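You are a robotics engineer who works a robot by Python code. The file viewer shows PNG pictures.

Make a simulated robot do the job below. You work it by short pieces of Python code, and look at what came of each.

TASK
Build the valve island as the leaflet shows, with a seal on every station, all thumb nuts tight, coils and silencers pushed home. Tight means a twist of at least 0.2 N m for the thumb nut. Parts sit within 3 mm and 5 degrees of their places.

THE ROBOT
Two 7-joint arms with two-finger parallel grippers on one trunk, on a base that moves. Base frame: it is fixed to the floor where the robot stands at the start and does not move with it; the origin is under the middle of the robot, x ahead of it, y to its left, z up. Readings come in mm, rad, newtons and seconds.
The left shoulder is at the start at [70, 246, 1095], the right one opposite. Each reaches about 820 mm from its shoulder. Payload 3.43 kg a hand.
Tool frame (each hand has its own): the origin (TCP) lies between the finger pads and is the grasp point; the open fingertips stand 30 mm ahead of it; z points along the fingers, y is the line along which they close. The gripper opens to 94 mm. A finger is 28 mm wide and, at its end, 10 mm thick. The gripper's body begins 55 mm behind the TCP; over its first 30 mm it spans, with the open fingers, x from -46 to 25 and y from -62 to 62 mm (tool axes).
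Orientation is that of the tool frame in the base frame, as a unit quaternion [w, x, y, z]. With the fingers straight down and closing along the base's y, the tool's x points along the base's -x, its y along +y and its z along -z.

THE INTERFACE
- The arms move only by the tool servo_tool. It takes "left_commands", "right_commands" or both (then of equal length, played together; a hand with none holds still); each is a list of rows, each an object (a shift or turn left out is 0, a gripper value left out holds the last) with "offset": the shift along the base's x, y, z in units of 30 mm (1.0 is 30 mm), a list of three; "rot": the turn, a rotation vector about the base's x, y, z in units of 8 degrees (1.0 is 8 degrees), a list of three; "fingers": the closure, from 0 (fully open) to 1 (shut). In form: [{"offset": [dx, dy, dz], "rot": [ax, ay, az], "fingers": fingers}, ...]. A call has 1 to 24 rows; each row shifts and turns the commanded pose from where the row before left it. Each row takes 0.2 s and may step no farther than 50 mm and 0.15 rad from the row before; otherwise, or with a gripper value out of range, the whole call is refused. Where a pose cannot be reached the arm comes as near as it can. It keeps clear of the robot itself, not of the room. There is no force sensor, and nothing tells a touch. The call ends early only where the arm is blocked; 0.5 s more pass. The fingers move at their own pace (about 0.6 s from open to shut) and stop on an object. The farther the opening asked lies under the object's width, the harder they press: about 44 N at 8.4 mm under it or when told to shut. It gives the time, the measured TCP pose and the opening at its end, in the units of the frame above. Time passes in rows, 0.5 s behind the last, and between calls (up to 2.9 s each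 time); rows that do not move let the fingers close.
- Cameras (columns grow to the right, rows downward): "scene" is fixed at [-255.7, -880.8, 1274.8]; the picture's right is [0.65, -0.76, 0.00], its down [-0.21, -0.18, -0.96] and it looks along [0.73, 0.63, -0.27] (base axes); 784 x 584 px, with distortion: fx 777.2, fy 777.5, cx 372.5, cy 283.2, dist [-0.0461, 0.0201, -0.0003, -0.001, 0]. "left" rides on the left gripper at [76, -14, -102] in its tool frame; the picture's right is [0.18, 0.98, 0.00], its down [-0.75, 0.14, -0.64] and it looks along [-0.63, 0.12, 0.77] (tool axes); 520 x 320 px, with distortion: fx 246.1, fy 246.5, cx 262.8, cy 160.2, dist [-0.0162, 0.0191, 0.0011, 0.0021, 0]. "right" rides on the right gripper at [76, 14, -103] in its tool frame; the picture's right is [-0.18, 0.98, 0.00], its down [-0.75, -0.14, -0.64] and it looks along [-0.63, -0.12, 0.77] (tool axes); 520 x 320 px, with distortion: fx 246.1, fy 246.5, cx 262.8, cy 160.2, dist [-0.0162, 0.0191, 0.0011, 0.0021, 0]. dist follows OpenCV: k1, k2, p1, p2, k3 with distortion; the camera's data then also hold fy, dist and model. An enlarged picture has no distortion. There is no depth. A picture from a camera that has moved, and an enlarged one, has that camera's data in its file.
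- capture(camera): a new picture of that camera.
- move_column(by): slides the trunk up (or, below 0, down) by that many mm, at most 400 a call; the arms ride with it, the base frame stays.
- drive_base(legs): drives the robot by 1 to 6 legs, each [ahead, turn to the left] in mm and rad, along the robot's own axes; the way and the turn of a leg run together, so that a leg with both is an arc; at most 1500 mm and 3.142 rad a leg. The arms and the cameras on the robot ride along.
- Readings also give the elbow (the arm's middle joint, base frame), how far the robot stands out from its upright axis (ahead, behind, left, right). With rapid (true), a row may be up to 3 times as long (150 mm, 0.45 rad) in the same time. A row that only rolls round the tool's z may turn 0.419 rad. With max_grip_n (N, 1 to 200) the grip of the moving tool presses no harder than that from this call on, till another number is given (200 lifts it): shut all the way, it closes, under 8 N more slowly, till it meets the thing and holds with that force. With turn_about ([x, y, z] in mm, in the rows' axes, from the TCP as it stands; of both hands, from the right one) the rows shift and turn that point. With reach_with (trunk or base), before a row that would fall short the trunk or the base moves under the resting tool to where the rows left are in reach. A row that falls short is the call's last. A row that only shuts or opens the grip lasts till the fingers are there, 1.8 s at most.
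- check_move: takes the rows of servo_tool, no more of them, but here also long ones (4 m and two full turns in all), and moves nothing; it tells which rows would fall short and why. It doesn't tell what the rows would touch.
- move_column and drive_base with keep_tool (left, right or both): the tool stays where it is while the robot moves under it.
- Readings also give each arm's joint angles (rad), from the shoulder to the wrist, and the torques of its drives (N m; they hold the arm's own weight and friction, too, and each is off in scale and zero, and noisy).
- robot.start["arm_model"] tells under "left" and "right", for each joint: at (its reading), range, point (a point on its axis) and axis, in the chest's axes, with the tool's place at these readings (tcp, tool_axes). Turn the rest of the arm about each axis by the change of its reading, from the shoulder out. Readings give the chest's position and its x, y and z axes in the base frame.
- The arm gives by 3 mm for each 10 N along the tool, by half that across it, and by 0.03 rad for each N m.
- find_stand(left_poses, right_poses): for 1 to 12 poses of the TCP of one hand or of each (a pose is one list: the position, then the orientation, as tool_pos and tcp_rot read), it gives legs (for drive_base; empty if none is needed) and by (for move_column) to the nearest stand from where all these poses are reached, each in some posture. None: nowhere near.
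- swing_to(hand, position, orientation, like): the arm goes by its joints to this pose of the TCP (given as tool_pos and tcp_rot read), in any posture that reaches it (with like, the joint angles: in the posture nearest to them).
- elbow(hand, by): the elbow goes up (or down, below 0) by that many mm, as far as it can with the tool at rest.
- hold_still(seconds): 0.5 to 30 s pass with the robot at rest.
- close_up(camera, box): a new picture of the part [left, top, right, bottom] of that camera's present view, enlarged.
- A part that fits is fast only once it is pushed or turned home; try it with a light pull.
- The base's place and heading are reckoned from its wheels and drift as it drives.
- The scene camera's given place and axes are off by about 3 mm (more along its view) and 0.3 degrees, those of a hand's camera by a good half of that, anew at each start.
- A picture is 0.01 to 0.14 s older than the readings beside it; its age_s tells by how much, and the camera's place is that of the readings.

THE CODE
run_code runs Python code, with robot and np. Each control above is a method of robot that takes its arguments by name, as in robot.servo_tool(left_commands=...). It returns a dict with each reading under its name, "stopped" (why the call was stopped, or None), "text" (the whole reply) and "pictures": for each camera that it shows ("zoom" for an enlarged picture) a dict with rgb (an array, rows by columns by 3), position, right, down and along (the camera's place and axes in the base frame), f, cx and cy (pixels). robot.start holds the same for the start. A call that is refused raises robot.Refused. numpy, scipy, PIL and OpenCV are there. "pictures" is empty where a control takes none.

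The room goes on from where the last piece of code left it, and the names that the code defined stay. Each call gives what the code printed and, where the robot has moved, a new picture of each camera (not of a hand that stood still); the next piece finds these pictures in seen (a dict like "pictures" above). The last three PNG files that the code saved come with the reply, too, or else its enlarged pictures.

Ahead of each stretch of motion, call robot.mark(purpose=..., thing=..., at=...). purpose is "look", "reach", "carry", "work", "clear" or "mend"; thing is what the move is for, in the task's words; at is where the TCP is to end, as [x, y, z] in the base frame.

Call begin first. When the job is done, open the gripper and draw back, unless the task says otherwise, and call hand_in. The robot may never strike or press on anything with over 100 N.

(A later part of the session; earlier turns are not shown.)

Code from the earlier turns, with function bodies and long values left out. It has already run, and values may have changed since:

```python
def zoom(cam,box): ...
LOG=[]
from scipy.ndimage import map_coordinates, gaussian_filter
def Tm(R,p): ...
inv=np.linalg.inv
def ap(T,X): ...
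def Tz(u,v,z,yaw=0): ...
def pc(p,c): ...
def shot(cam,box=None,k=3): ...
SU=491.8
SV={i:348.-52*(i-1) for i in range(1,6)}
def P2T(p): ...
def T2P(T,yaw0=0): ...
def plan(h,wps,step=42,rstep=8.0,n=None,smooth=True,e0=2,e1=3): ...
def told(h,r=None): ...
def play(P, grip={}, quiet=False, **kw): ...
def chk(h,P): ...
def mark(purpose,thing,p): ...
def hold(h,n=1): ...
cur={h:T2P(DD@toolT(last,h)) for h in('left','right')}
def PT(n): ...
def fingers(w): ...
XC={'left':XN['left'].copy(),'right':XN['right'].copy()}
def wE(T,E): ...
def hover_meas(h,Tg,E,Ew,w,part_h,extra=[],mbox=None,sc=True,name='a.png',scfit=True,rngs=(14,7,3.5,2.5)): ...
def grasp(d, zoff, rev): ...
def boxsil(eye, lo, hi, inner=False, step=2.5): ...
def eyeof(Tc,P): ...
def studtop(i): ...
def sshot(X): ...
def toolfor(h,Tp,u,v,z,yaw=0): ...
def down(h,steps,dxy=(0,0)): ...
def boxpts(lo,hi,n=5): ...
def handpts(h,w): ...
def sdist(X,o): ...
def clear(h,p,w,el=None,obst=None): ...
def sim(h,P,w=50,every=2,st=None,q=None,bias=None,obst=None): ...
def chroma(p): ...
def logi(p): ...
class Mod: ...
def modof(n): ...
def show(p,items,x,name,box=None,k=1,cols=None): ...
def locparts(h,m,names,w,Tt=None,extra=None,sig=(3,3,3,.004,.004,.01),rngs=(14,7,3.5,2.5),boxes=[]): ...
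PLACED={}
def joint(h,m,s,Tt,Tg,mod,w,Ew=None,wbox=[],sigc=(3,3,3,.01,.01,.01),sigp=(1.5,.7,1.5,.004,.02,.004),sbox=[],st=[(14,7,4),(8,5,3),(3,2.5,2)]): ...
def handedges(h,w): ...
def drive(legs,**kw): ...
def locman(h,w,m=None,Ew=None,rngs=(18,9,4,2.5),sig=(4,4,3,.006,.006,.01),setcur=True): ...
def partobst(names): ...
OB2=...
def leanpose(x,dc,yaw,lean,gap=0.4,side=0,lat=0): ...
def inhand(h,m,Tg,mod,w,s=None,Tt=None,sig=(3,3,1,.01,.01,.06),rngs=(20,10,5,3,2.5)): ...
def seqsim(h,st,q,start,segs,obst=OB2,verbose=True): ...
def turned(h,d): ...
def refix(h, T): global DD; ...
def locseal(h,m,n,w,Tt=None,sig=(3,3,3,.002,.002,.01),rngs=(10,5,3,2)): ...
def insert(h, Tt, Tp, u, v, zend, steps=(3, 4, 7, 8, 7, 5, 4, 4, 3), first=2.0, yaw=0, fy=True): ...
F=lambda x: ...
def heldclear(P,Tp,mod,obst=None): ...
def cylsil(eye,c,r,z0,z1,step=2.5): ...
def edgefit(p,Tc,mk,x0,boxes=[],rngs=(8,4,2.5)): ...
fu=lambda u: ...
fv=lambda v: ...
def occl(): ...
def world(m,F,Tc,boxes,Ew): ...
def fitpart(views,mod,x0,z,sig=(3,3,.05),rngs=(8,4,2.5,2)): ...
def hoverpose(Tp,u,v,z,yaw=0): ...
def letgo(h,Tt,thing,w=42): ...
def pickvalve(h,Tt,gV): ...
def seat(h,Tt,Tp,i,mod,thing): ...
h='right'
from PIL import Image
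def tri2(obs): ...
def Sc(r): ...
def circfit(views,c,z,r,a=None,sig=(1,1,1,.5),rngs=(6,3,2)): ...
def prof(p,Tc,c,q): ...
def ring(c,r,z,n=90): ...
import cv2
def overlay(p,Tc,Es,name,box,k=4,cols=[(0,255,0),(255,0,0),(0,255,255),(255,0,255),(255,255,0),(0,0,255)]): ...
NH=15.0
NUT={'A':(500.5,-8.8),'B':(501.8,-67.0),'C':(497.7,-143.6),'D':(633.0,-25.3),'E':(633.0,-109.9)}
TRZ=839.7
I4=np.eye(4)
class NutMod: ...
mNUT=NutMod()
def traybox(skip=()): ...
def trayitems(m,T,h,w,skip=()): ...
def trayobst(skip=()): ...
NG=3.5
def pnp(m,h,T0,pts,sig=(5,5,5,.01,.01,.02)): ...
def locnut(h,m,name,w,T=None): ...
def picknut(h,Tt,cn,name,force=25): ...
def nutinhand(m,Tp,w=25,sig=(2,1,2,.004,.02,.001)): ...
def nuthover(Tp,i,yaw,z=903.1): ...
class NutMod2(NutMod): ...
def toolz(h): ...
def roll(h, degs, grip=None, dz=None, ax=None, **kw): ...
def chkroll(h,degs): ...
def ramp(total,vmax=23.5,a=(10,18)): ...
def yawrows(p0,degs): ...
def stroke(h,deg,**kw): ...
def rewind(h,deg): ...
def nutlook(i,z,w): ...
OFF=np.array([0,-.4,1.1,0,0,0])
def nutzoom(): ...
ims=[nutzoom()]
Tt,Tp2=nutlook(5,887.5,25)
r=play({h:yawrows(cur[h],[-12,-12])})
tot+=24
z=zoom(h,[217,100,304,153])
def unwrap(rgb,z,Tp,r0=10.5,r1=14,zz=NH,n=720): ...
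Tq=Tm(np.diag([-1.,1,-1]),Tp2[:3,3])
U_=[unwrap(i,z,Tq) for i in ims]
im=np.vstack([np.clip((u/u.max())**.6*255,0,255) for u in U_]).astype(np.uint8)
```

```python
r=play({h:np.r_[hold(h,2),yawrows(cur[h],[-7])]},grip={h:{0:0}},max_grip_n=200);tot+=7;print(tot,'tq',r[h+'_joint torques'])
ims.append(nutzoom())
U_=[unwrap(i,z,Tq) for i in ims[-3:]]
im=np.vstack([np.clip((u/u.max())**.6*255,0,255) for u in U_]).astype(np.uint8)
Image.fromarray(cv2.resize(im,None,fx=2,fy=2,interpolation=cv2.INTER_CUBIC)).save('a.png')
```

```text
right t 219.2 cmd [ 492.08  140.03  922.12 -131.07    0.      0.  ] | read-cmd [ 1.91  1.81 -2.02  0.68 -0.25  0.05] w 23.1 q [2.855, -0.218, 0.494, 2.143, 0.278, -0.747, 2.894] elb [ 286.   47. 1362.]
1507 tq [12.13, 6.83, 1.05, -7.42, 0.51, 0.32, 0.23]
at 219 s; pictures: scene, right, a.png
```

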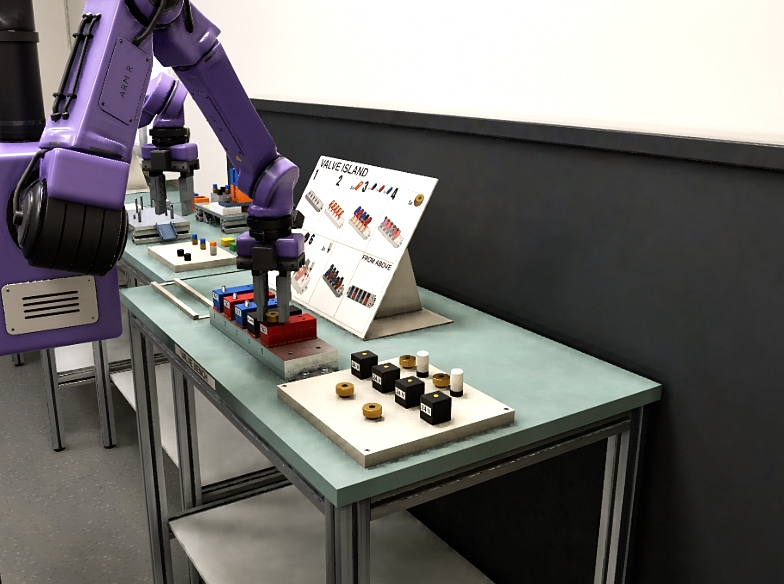

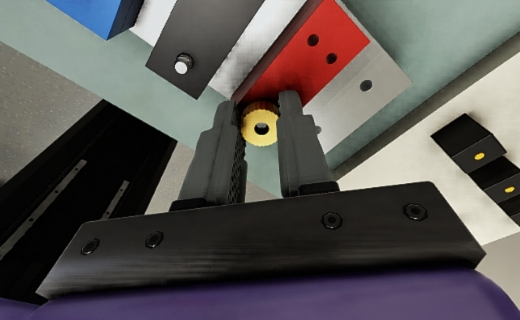

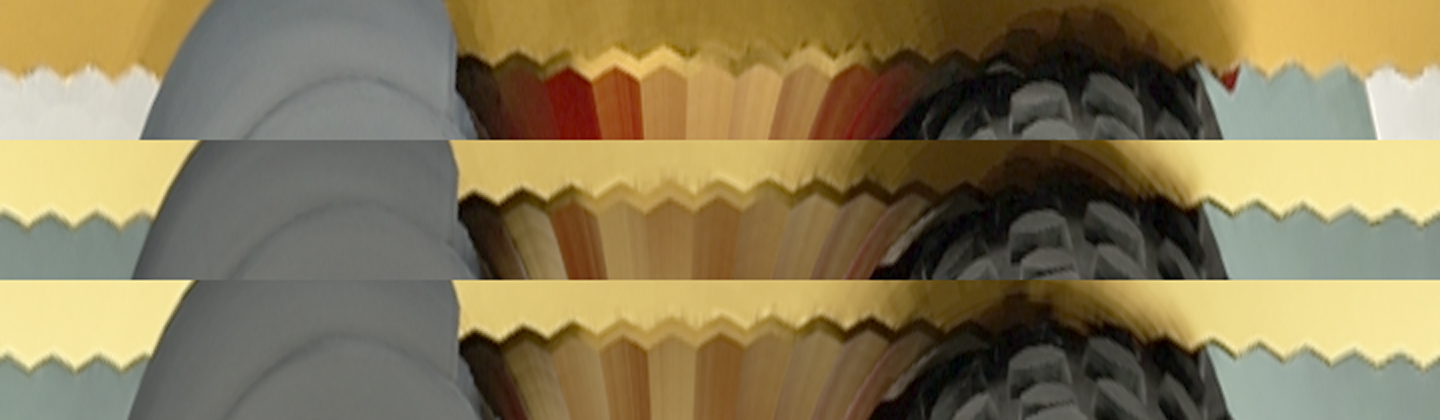

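```python
def phase(Tp=None):
    z=zoom(h,[217,100,304,153]);Tq=Tm(np.diag([-1.,1,-1]),(Tp2 if Tp is None else Tp)[:3,3])
    u=np.log(unwrap(z['rgb'],z,Tq,10.8,14)+8);u=gaussian_filter(u,(2,1,0));g=np.abs(np.diff(u,axis=0)).sum(-1)
    a=np.arange(720)/2;out=[]
    for lo,hi in ((-45,25),(135,215)):
        k=np.arange(lo*2,hi*2)%720;gg=g[:,k]**3;rr=(gg*np.arange(len(g))[:,None]).sum(0)/gg.sum(0)
        rr=rr-np.polyval(np.polyfit(np.arange(len(k)),rr,2),np.arange(len(k)))
        c=(rr*np.exp(1j*np.radians(30*a[k]))).mean();out+=[np.degrees(np.angle(c))/30%12,abs(c)]
    return np.round(out,1)
print(phase())
r=rewind(h,96)
r=play({h:hold(h)},grip={h:{0:0}});print(r[h+'_joint torques'],phase())
for k in range(6):
    r=play({h:yawrows(cur[h],[-10])});tot+=10;print(tot,'tq',r[h+'_joint torques'][6],phase())
    if r[h+'_joint torques'][6]>0.42 or r['stopped']: break
```

```text
[7.8 1.2 5.9 1.5]
right t 222.2 cmd [492.08 140.03 922.12 -35.07   0.     0.  ] | read-cmd [ 0.34  0.8  -1.72  0.21 -0.15 -0.05] w 36.3 q [2.634, 0.124, 0.653, 2.138, -0.368, -0.866, 1.806] elb [ 341.  -49. 1341.]
tq [11.57, 2.88, 3.77, -5.7, -0.05, 0.3, 0.08]
right t 222.8 cmd [492.08 140.03 922.12 -35.07   0.     0.  ] | read-cmd [-0.12  0.24 -0.72  0.11 -0.16  0.2 ] w 23.5 q [2.635, 0.124, 0.653, 2.142, -0.368, -0.867, 1.808] elb [ 341.  -49. 1341.]
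[12.79, 4.31, 5.24, -7.28, 0.0, 1.06, -0.05] [7.5 0.4 7.1 0.9]
right t 223.8 cmd [492.08 140.03 922.12 -45.07   0.     0.  ] | read-cmd [ 0.1   0.2  -0.72  0.72 -0.08  0.31] w 23.1 q [2.658, 0.093, 0.632, 2.14, -0.316, -0.848, 1.923] elb [ 338.  -42. 1347.]
1517 tq 0.24 [5.8 1.8 0.7 0.8]
right t 224.5 cmd [492.08 140.03 922.12 -55.07   0.     0.  ] | read-cmd [ 0.13  0.11 -0.72  1.12 -0.12  0.23] w 23.1 q [2.684, 0.056, 0.609, 2.142, -0.253, -0.82, 2.025] elb [ 330.  -33. 1349.]
1527 tq 0.28 [7.  2.7 1.9 0.3]
right t 225.3 cmd [492.08 140.03 922.12 -65.07   0.     0.  ] | read-cmd [ 0.17  0.33 -0.72  1.08 -0.03  0.32] w 23.1 q [2.705, 0.023, 0.593, 2.14, -0.195, -0.805, 2.147] elb [ 327.  -24. 1351.]
1537 tq 0.27 [7.4 1.6 3.  0.6]
right t 226.0 cmd [492.08 140.03 922.12 -75.07   0.     0.  ] | read-cmd [ 0.23  0.45 -0.72  1.03  0.09  0.4 ] w 23.1 q [2.731, -0.019, 0.574, 2.138, -0.119, -0.789, 2.255] elb [ 323.  -11. 1352.]
1547 tq 0.32 [11.4  0.4  2.5  1.2]
right t 226.6 cmd [492.08 140.03 922.12 -85.07   0.     0.  ] | read-cmd [ 0.17  0.65 -0.82  1.29  0.18  0.15] w 23.1 q [2.759, -0.059, 0.557, 2.142, -0.049, -0.768, 2.358] elb [ 312.    3. 1359.]
1557 tq 0.34 [1.8 2.1 3.1 1.6]
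right t 227.4 cmd [492.08 140.03 922.12 -95.07   0.     0.  ] | read-cmd [ 0.19 -0.08 -1.42  0.97  0.28  0.19] w 23.1 q [2.777, -0.086, 0.545, 2.14, 0.005, -0.764, 2.492] elb [ 311.    7. 1358.]
1567 tq 0.42 [3.3 1.6 2.7 1.3]
at 227 s; pictures: scene, right, 1055_zoom.png, 1057_zoom.png, 1059_zoom.png
```

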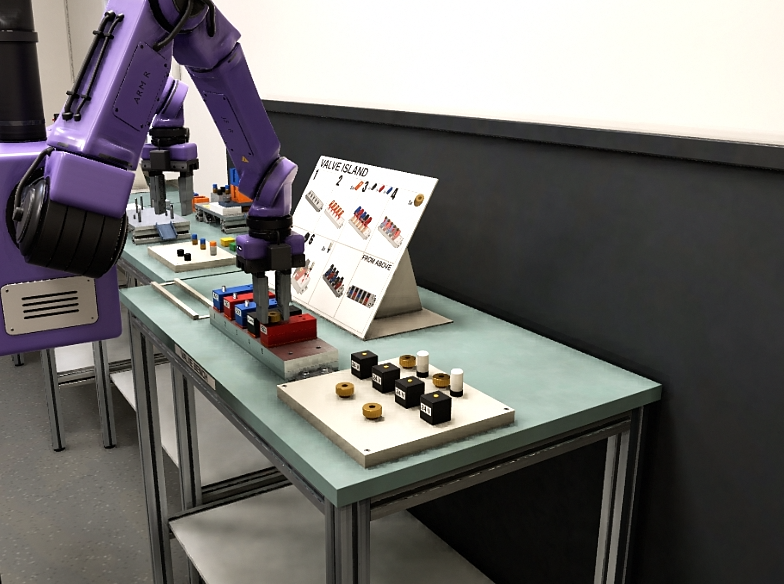

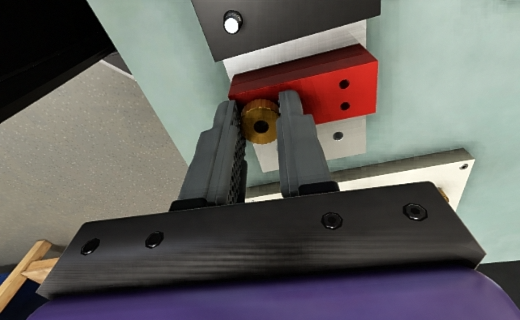

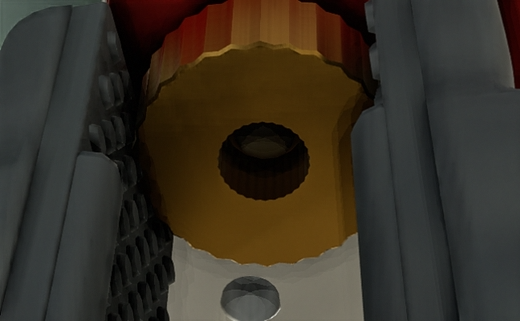

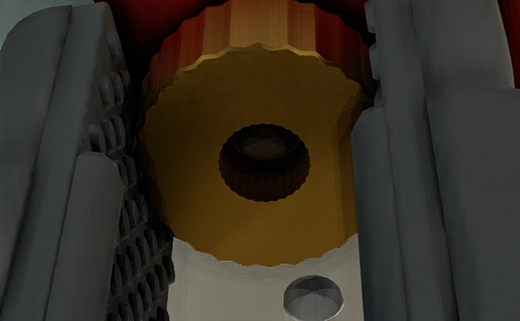

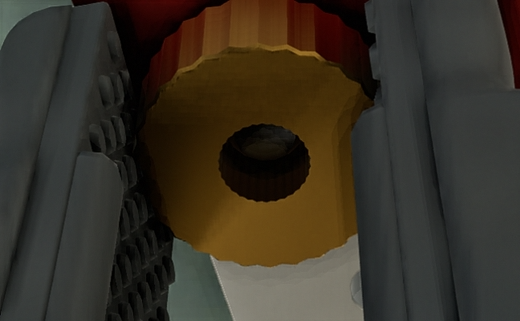

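```python
Tt,Tp2=nutlook(5,887.2,25)
PLACED['n5']=(mNUT,Tz(SU,SV[5],887.3))
OB2['studs']=(I4,(479,127,800),(505,361,903))
def tonut(name,yaw,Tt):
    gN=np.r_[NUT[name],TRZ+NG+30,yaw,0,0];c=T2P(Tt,cur[h][3]);dy=yaw-c[3]
    d=gN[:2]-c[:2];d/=np.linalg.norm(d)
    wps=[c+[0,0,17,4,0,0],c+[*(d*8),32,16,0,0],np.r_[(c[:2]+gN[:2])/2,955,c[3]+dy/2,0,0],gN+[*(-d*10),52,-14,0,0],gN+[0,0,21,0,0,0]]
    return gN,c,wps
gN,c,wps=tonut('B',90,Tt)
sv=cur[h].copy();cur[h]=c.copy();P=plan(h,wps,rstep=8.4);print(np.round(P,1));sim(h,np.r_[P,[gN]],42,every=3,obst=trayobst('B'));chk(h,P);cur[h]=sv
```

```text
tool [492.16 139.8  921.6  -94.09  -0.07   0.32] d [ 0.08 -0.23 -0.52  0.98 -0.07  0.32]
in hand [  -0.04   -0.34   34.22 -179.33    0.12   85.9 ] {'n': 179, 'of': 245, 'med': 0.22, 'inl': 0.93, 'sd': array([0.06, 0.05, 0.11, 0.06, 0.08, 0.1 ])}
PART [491.63 139.84 887.38   0.75   0.19   0.01]
[[492.2 139.8 938.8 -90.   -0.1   0.3]
 [492.4 135.1 951.8 -81.8  -0.1   0.3]
 [492.7 128.  953.8 -73.6  -0.1   0.3]
 [493.1 119.8 954.1 -65.5  -0.1   0.3]
 [493.5 110.5 954.4 -57.3  -0.1   0.3]
 [494.  100.2 954.6 -49.1  -0.    0.2]
 [494.5  89.2 954.7 -40.9  -0.    0.2]
 [495.   77.9 954.9 -32.7  -0.    0.1]
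 [495.6  66.4 954.9 -24.6  -0.    0.1]
 [496.1  55.1 955.  -16.4  -0.    0. ]
 [496.6  44.2 955.   -8.2  -0.    0. ]
 [497.1  33.9 955.   -0.    0.    0. ]
 [497.6  23.5 954.5   8.2   0.    0. ]
 [498.1  12.9 953.4  16.4   0.    0. ]
 [498.6   2.2 951.6  24.5   0.    0. ]
 [499.1  -8.5 949.2  32.7   0.    0. ]
 [499.6 -19.  946.1  40.9   0.    0. ]
 [500.  -29.  942.4  49.1   0.    0. ]
 [500.5 -38.5 938.   57.3   0.    0. ]
 [500.9 -47.2 932.8  65.5   0.    0. ]
 [501.2 -55.  927.   73.6   0.    0. ]
 [501.5 -61.5 915.6  81.8   0.    0. ]
 [501.7 -65.2 901.3  87.3   0.    0. ]
 [501.8 -67.  894.2  90.    0.    0. ]]
0 [492. 140. 939. -90.  -0.   0.] [ 2.81 -0.05  0.55  2.14  0.02 -0.82  2.44] 0.0 elb [ 301.   -1. 1365.] [(9.8, 'fingers', 'studs'), (20.6, 'fingers', 'valves')]
3 [493. 120. 954. -65.  -0.   0.] [ 2.86  0.01  0.52  2.17  0.02 -0.87  1.98] 0.0 elb [ 289.  -18. 1371.] [(21.1, 'fingers', 'studs'), (35.9, 'fingers', 'valves')]
6 [495.  89. 955. -41.  -0.   0.] [ 2.88  0.05  0.44  2.21 -0.   -0.86  1.49] 0.0 elb [ 282.  -32. 1374.] [(22.3, 'fingers', 'studs'), (36.7, 'fingers', 'valves')]
9 [496.  55. 955. -16.  -0.   0.] [ 2.91  0.09  0.35  2.24 -0.03 -0.85  0.97] 0.0 elb [ 275.  -48. 1376.] []
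12 [498.  24. 955.   8.   0.   0.] [ 2.93  0.13  0.25  2.26 -0.05 -0.84  0.46] 0.0 elb [ 269.  -61. 1376.] []
15 [499.  -9. 949.  33.   0.   0.] [ 2.93  0.16  0.16  2.27 -0.08 -0.82 -0.05] 0.0 elb [ 268.  -72. 1375.] []
18 [500. -39. 938.  57.   0.   0.] [ 2.91  0.18  0.06  2.27 -0.11 -0.79 -0.57] 0.0 elb [ 273.  -82. 1371.] [(39.9, 'fingers', 'c1')]
21 [502. -62. 916.  82.   0.   0.] [ 2.85  0.2  -0.01  2.26 -0.15 -0.71 -1.08] 0.0 elb [ 289.  -88. 1364.] [(20.8, 'fingers', 'c2'), (28.0, 'fingers', 'c1')]
24 [502. -67. 873.  90.   0.   0.] [ 2.72  0.18 -0.03  2.25 -0.2  -0.55 -1.27] 0.0 elb [ 324.  -86. 1348.] [(3.2, 'fingers', 'tray'), (10.8, 'fingers', 'c2'), (22.9, 'fingers', 'c1'), (39.4, 'fingers', 'c3')]
right 24 every row is in reach
at 227 s; pictures: scene, a.png, b.png
```

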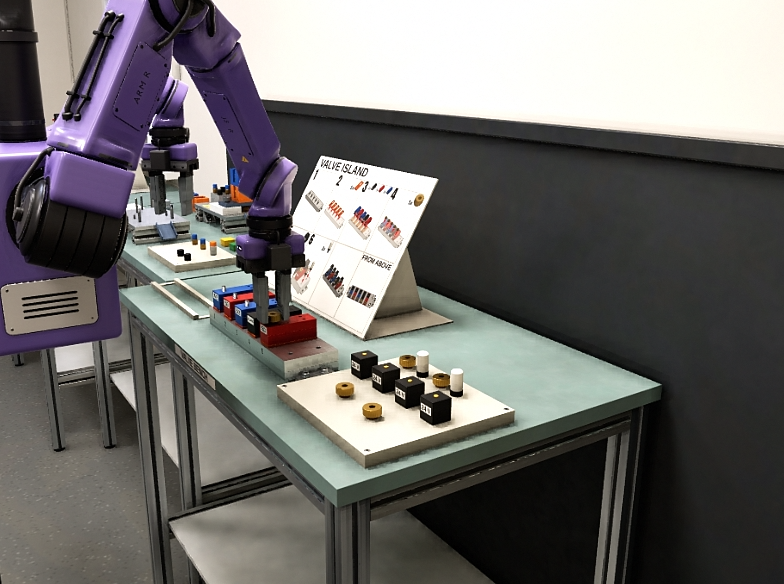

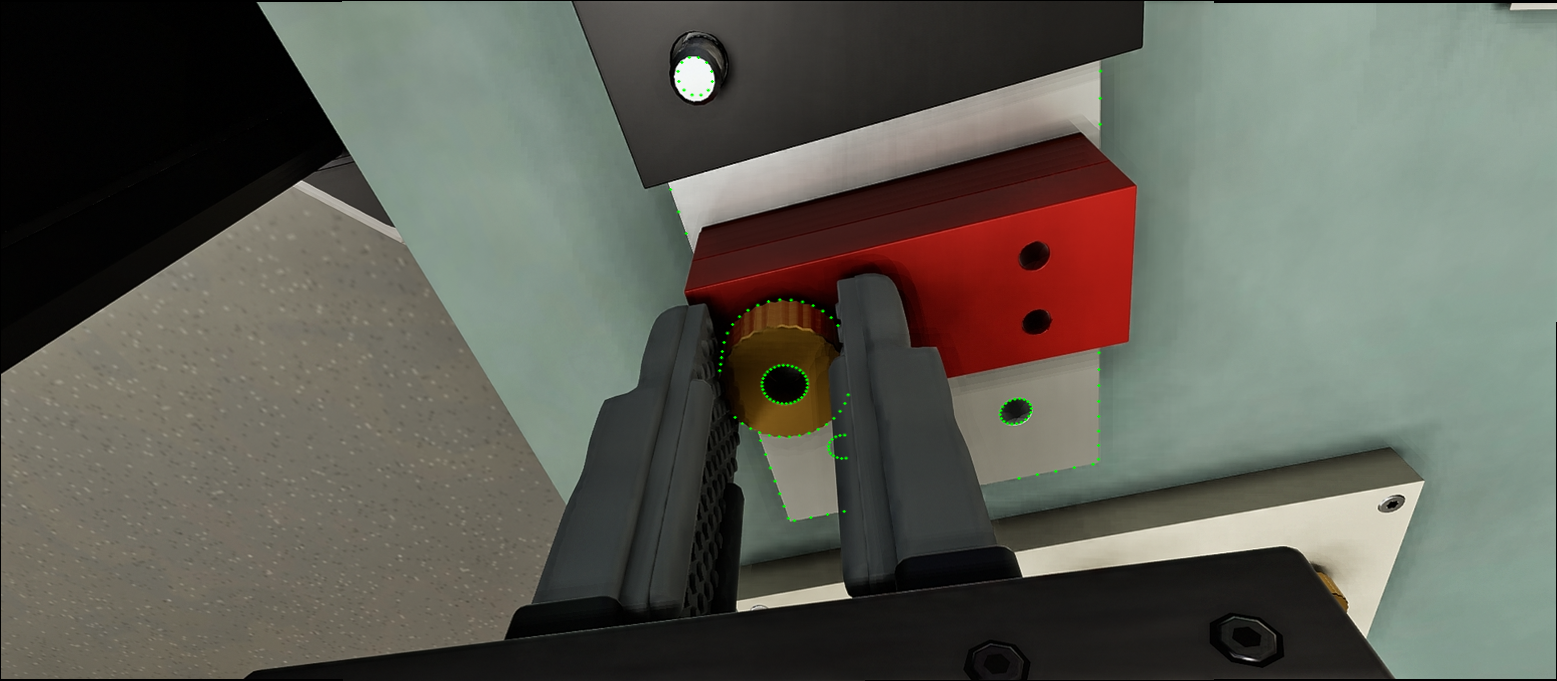

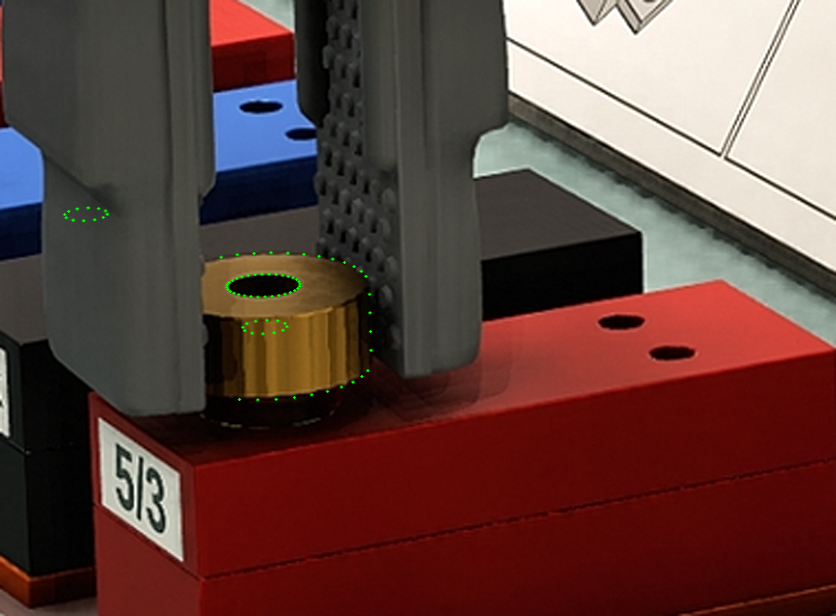

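```python
def leave(h,Tt,thing,w=42):
    # the hand is under a small twist: keep the commanded yaw
    y=cur[h][3];cur[h]=T2P(Tt,y);cur[h][3]=y;cur[h][4:]=0;mark('clear',thing,cur[h]+[0,0,32,0,0,0])
    play({h:hold(h)},grip={h:{0:w}},quiet=True)
leave(h,Tt,'thumb nut')
P=plan(h,wps,rstep=8.4);print(len(P))
mark('reach','thumb nut',gN)
r=play({h:P})
m=shot(h);Tt,cn=locnut(h,m,'B',42)
```

```text
24
right t 233.3 cmd [501.8 -67.  894.2  90.    0.    0. ] | read-cmd [ 0.92  0.82 -0.3   0.51 -0.16  0.02] w 42.2 q [2.473, 1.14, 0.546, 2.257, -0.988, -1.464, -0.291] elb [ 276. -286. 1192.]
tool [500.46 -65.21 895.06  90.46  -0.2    0.34] d [-1.34  1.79  0.86  0.46 -0.2   0.34] {'n': 271, 'of': 446, 'med': 0.44, 'inl': 0.74, 'sd': array([0.04, 0.03, 0.04, 0.  , 0.  , 0.  ])}
nut [501.79 -67.01] [-0.01 -0.01] {'n': 74, 'of': 74, 'med': 0.22, 'inl': 0.86, 'sd': array([0.02, 0.02])}
at 233 s; pictures: scene, right, a.png
```

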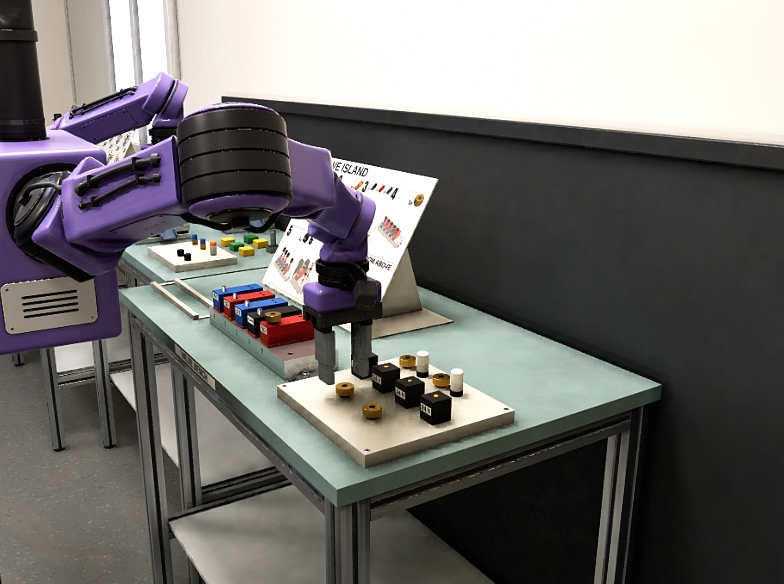

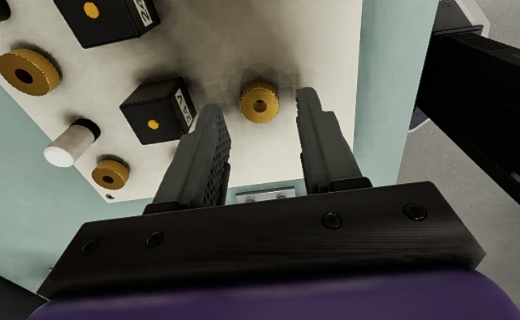

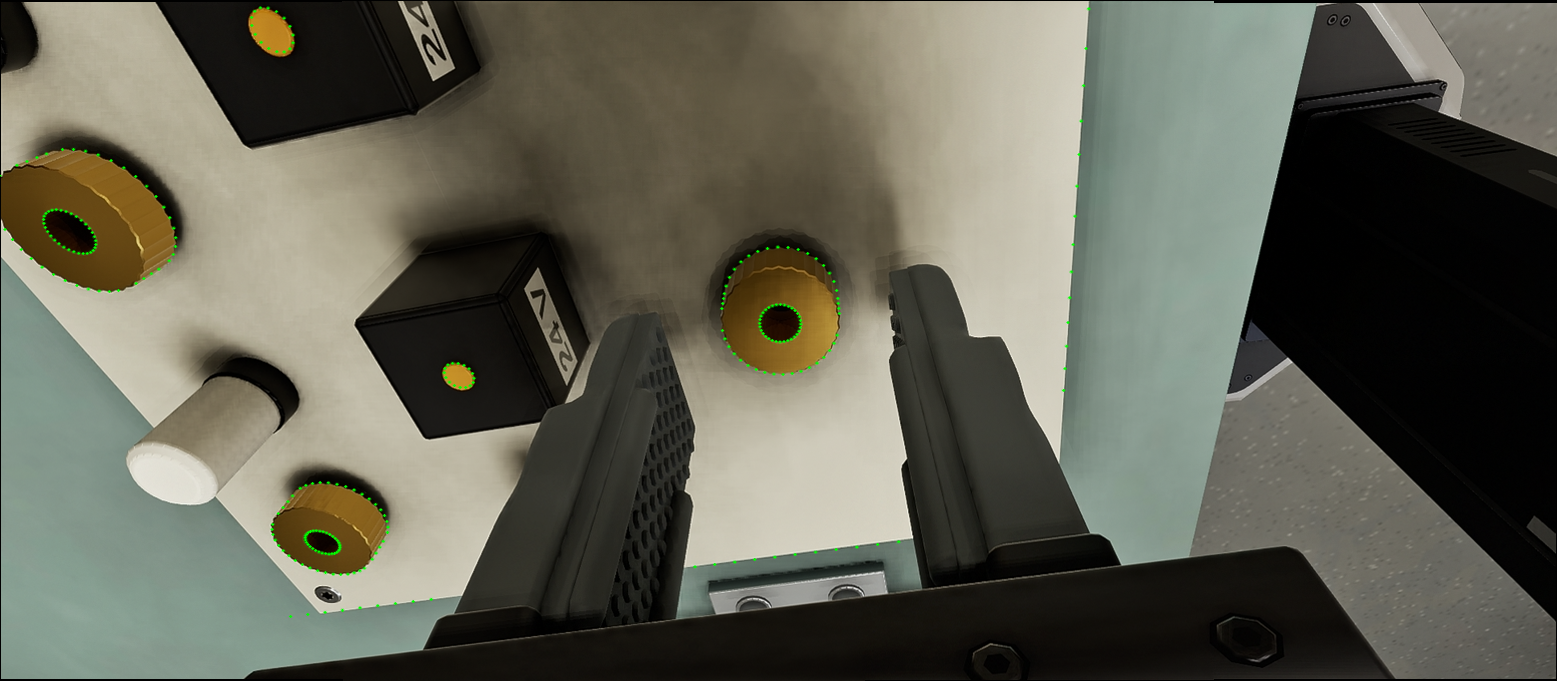

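```python
mB1=m;TtB1=Tt.copy()
def picknut(h,Tt,cn,name):
    cur[h]=T2P(Tt,cur[h][3]);g=cur[h].copy();g[2]=TRZ+NG+30
    g[:2]+=cn-ap(Tt,[0,0,22])[:2]
    play({h:np.array([g+[0,0,12,0,0,0],g+[0,0,4,0,0,0],g])},quiet=True)
    r=play({h:hold(h)},grip={h:{0:0}});assert 21<r[h+'_grip_width']<27 and not r['stopped'];NUT.pop(name);return g
def tostud(i,yaw,Tp):
    hp=nuthover(Tp,i,yaw);g=cur[h].copy();d=hp[:2]-g[:2];d/=np.linalg.norm(d)
    wps=[g+[0,0,20,3,0,0],g+[*(d*6),56,16,0,0],np.r_[(g[:2]+hp[:2])/2,955,(g[3]+hp[3])/2,0,0],hp+[*(-d*8),14,-10,0,0],hp]
    return hp,plan(h,wps,rstep=8.4)
g=picknut(h,Tt,cn,'B')
m=shot(h);Tp=nutinhand(m,Tm(np.diag([-1.,1,-1]),[0,-.3,33.8]),sig=(1.5,.5,.7,.002,.005,.001));Tp=Tm(np.diag([-1.,1,-1]),Tp[:3,3])
hp,P=tostud(4,278,Tp);print(len(P));sim(h,P,25,every=4,obst=trayobst());chk(h,P)
mark('carry','thumb nut',hp-[0,0,12,0,0,0])
r=play({h:P});print(r[h+'_joint torques'])
m=shot(h);s=sshot([SU,SV[4],905])
Tt,Tp=joint(h,m,s,P2T(told(h)+OFF),Tp,mNUT,25,sigp=(.7,.5,1,.004,.01,.001))
```

```text
right t 235.0 cmd [501.66 -66.93 873.2   90.46  -0.2    0.34] | read-cmd [ 2.61  0.49 -1.2  -0.04  0.11 -0.4 ] w 23.7 q [2.41, 1.124, 0.532, 2.241, -1.061, -1.395, -0.307] elb [ 282. -284. 1187.]
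in hand [  -0.28   -0.37   32.8  -179.99   -0.28  180.  ] {'n': 58, 'of': 60, 'med': 0.32, 'inl': 0.91, 'sd': array([0.14, 0.05, 0.21, 0.  , 0.  , 0.  ])}
24
0 [502. -67. 894.  94.  -0.   0.] [ 2.48  1.15  0.53  2.26 -1.   -1.46 -0.35] 0.0 elb [ 272. -289. 1189.] [(23.4, 'fingers', 'c2'), (23.8, 'fingers', 'tray'), (32.1, 'fingers', 'c1')]
4 [501. -38. 942. 127.  -0.   0.] [ 2.55  1.07  0.63  2.27 -0.82 -1.53 -0.86] 0.0 elb [ 277. -276. 1216.] []
8 [498.  21. 953. 161.  -0.   0.] [ 2.47  0.87  0.77  2.26 -0.75 -1.45 -1.34] 0.0 elb [ 315. -241. 1246.] []
12 [496.  78. 955. 194.   0.   0.] [ 2.39  0.69  0.89  2.22 -0.71 -1.38 -1.83] 0.0 elb [ 350. -200. 1263.] [(32.2, 'fingers', 'studs')]
16 [494. 132. 954. 228.   0.   0.] [ 2.33  0.52  0.99  2.14 -0.68 -1.35 -2.32] 0.0 elb [ 379. -157. 1270.] [(21.0, 'fingers', 'studs'), (36.0, 'fingers', 'valves')]
20 [493. 177. 951. 261.   0.   0.] [ 2.27  0.38  1.06  2.06 -0.67 -1.33 -2.83] 0.0 elb [ 400. -119. 1270.] [(17.9, 'fingers', 'studs'), (32.9, 'fingers', 'valves')]
23 [492. 192. 936. 278.   0.   0.] [ 2.08  0.39  1.2   2.03 -0.78 -1.46 -2.98] 0.0 elb [ 426. -121. 1228.] [(2.9, 'fingers', 'studs'), (17.9, 'fingers', 'valves')]
right 24 every row is in reach
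right t 240.4 cmd [492.12 192.33 935.9  278.     0.     0.  ] | read-cmd [ 2.18  0.56 -0.3   0.01  0.31 -0.19] w 23.7 q [1.861, 0.445, 1.398, 2.026, -0.841, -1.705, -2.831] elb [ 443. -134. 1168.]
[14.23, 0.42, 8.83, -2.8, 0.07, 0.11, -0.02]
tool [494.69 192.08 936.07 278.22   0.2   -0.37] d [ 2.57 -0.25  0.17  0.22  0.2  -0.37]
in hand [ -0.08  -0.37  32.14 179.77   0.34 180.  ] {'n': 126, 'of': 173, 'med': 0.2, 'inl': 0.92, 'sd': array([0.08, 0.09, 0.15, 0.1 , 0.05, 0.13])}
PART [494.56 191.87 903.92   0.13  -0.53 -81.78]
at 240 s; pictures: scene, right, a.png, b.png
```

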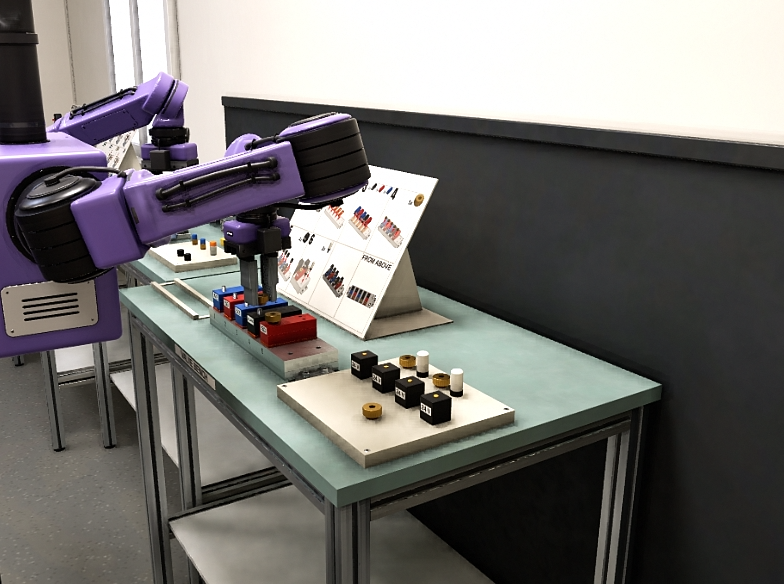

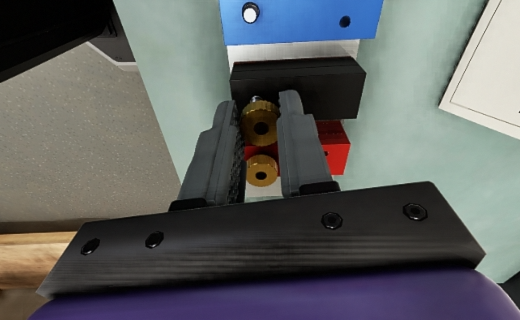

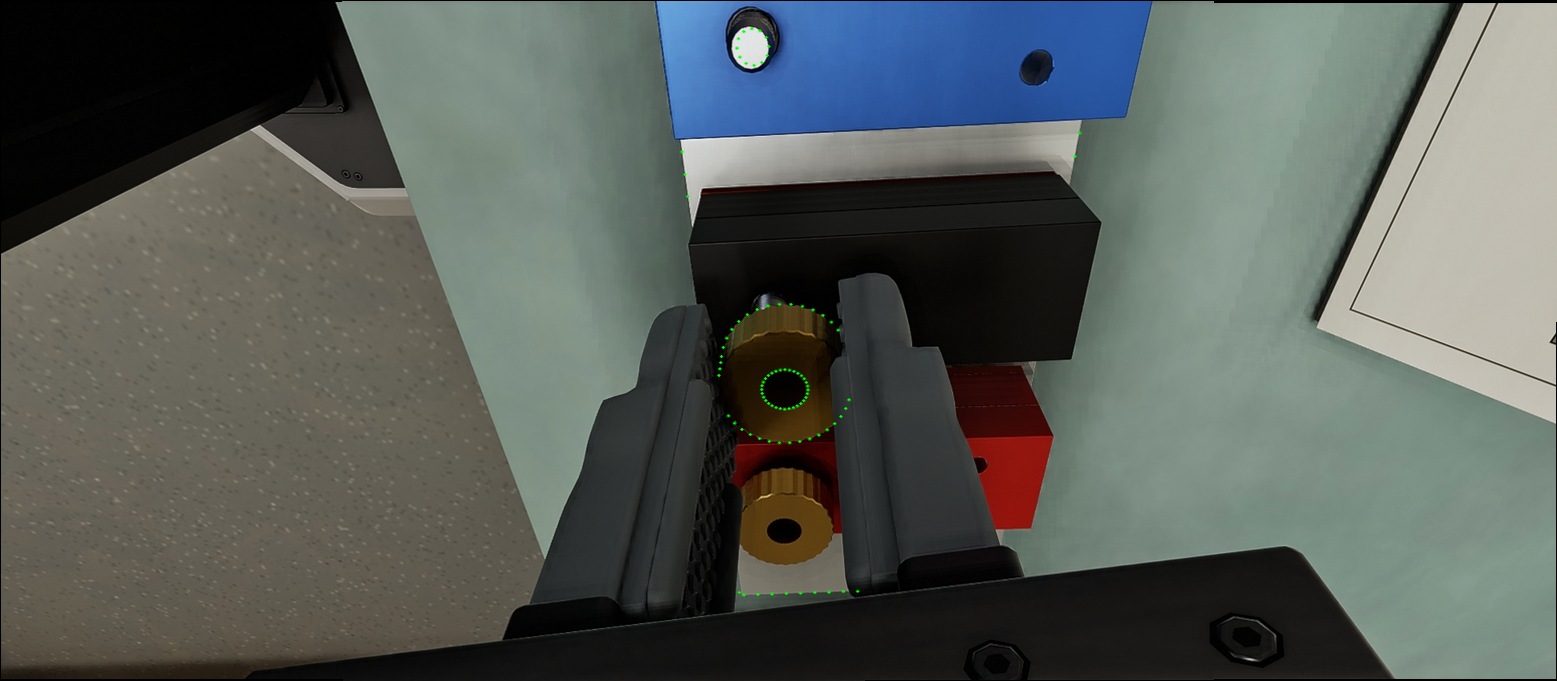

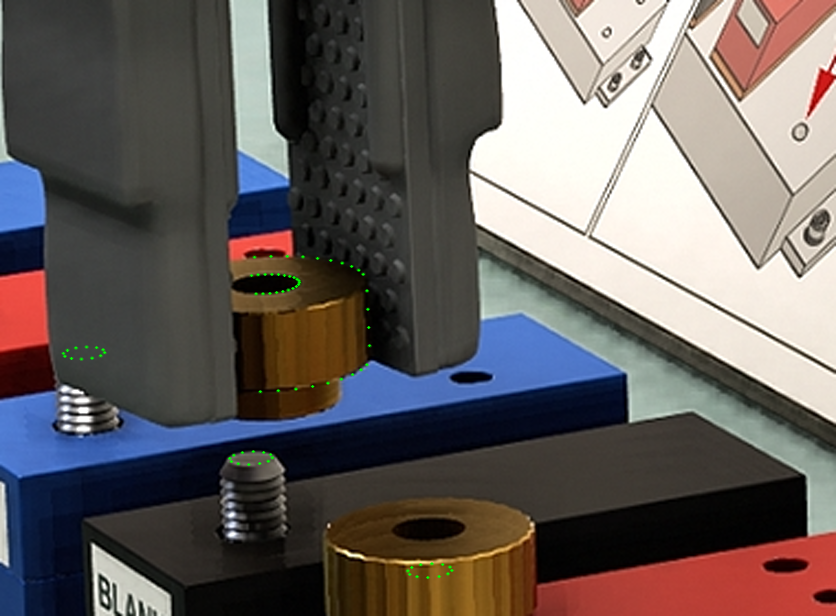

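```python
def setnut(i,Tt,Tp,ztool=922.4):
    gap=(Tt@Tp)[2,3]-897.1
    r=insert(h,Tt,Tp,SU,SV[i],ztool-Tp[2,3],steps=(2,3,3,2,1.5),first=float(np.clip(gap-3.0,0.3,4)),fy=False)
    print(r[h+'_joint torques'])
    m=shot(h);s=sshot([SU,SV[i],905])
    return joint(h,m,s,P2T(cur[h]+[0,0,892.5+Tp[2,3]-ztool,0,0,0]),Tp,mNUT,25,sigc=(2,2,3,.003,.003,.006),sigp=(.5,.5,1,.004,.01,.001))
Tt,Tp=setnut(4,Tt,Tp)
chkroll(h,[23.5]*17);chkroll(h,[23.5]*17+[10])
```

```text
right t 241.9 cmd [491.93 192.21 922.4  278.22   0.2   -0.37] | read-cmd [-0.34 -0.05  2.   -0.21  0.11  0.18] w 23.7 q [1.841, 0.44, 1.382, 2.035, -0.876, -1.684, -2.827] elb [ 444. -135. 1169.]
[12.35, -0.48, 7.85, -2.02, -0.08, 0.63, 0.02]
tool [491.82 191.83 924.74 277.9    0.12  -0.22] d [-0.11 -0.37  2.34 -0.32 -0.07  0.15]
in hand [  -0.05   -0.37   32.29  179.73   -0.2  -180.  ] {'n': 120, 'of': 176, 'med': 0.15, 'inl': 0.97, 'sd': array([0.08, 0.06, 0.14, 0.09, 0.05, 0.12])}
PART [491.59 191.68 892.45  -0.05   0.08 -82.1 ]
every row is in reach
every row is in reach
at 242 s; pictures: scene, right, a.png, b.png
```

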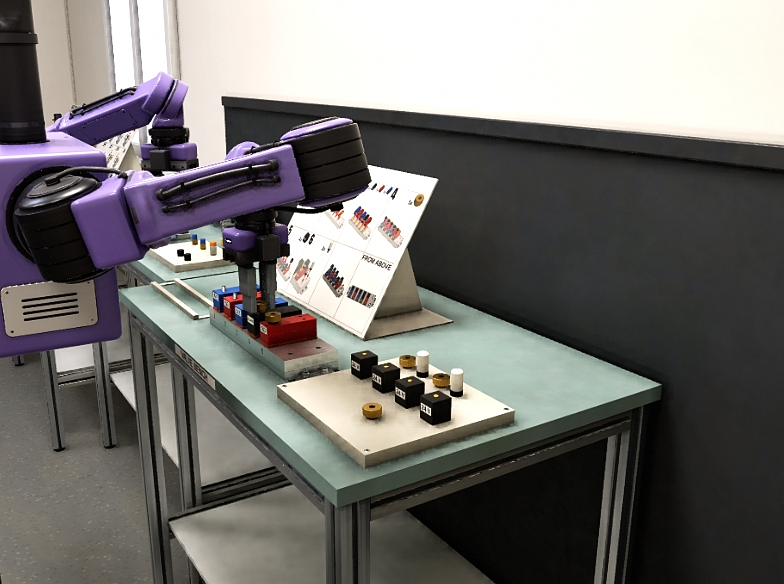

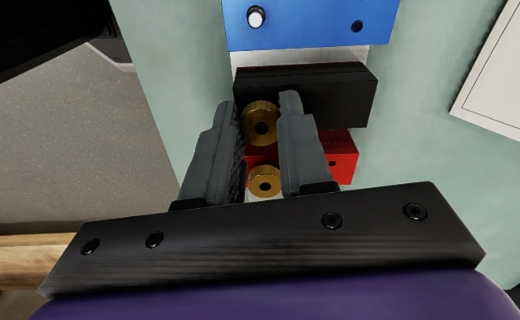

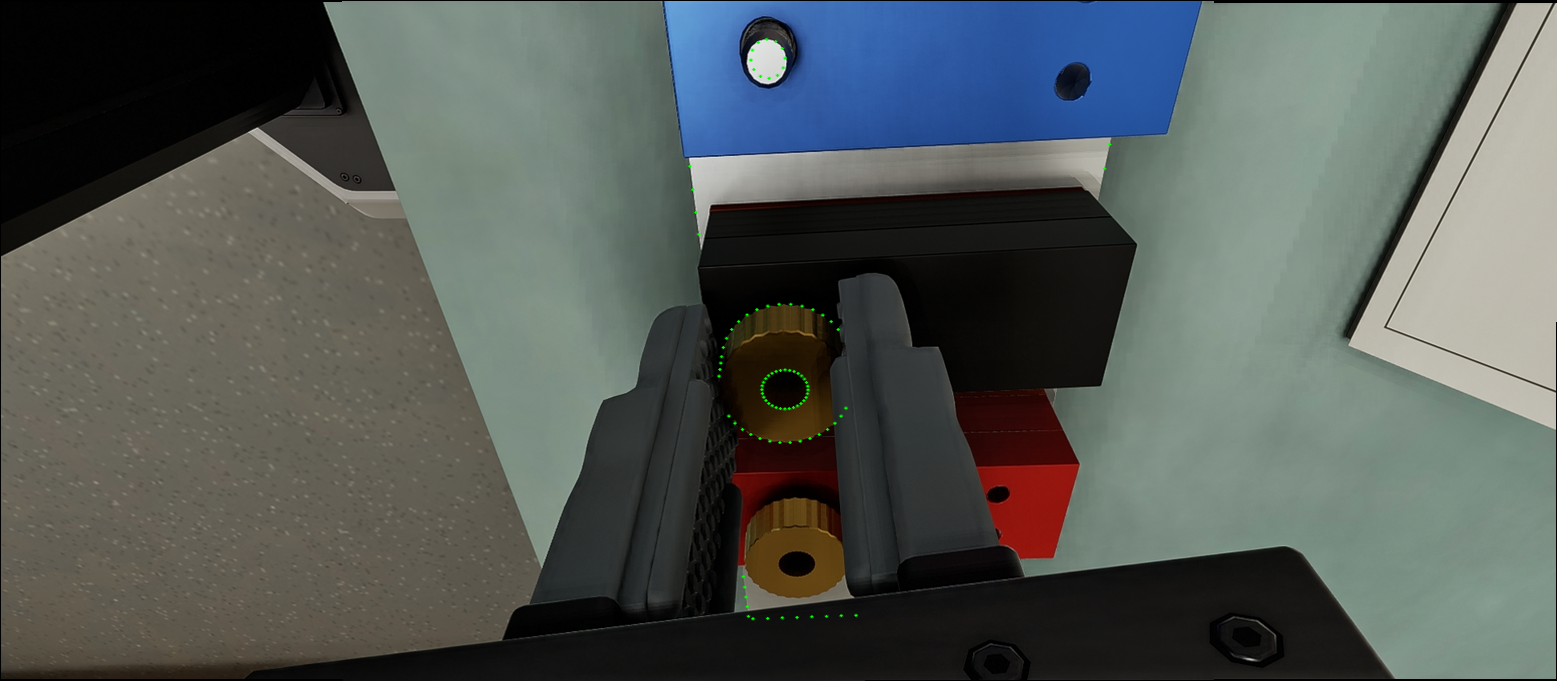

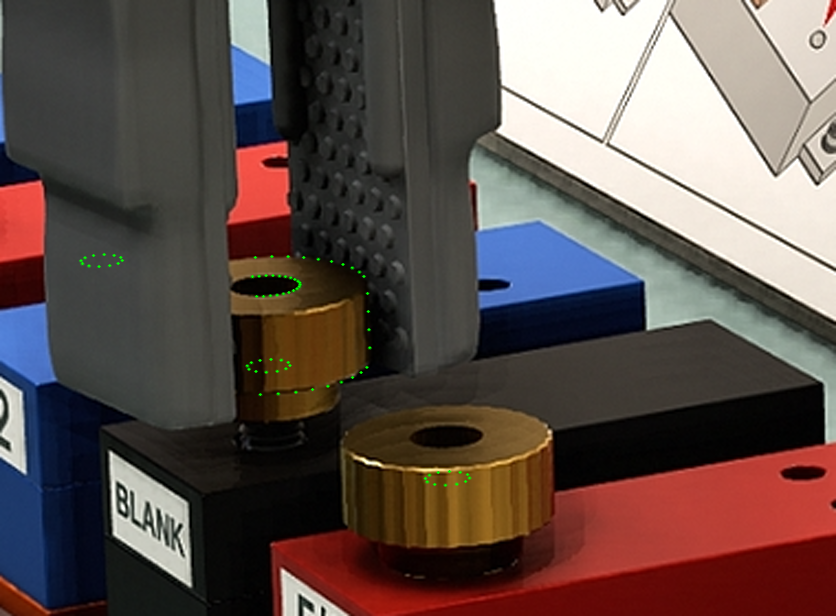

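```python
mark('work','thumb nut',cur[h])
def turn(h,deg):
    r=play({h:yawrows(cur[h],ramp(-deg))});print('tq',r[h+'_joint torques']);return r
r=turn(h,396);tot=396
Tt,Tp2=nutlook(4,891.1,25)
```

```text
right t 246.2 cmd [ 491.93  192.21  922.4  -117.78    0.2    -0.37] | read-cmd [ 0.51 -0.42 -0.9  -0.46 -0.07  0.05] w 23.7 q [2.836, -0.295, 0.597, 2.035, 0.298, -0.803, 2.817] elb [ 289.   71. 1352.]
tq [9.62, 6.72, 0.69, -5.9, 0.2, 0.25, 0.07]
tool [ 491.94  191.64  923.12 -118.11    0.08   -0.09] d [ 0.01 -0.57  0.72 -0.33 -0.11  0.28]
in hand [   0.03   -0.43   32.07 -179.79   -0.55   61.76] {'n': 171, 'of': 215, 'med': 0.19, 'inl': 0.92, 'sd': array([0.06, 0.07, 0.15, 0.08, 0.08, 0.13])}
PART [491.61 191.81 891.05   0.1    0.51   0.13]
at 246 s; pictures: scene, right, a.png, b.png
```

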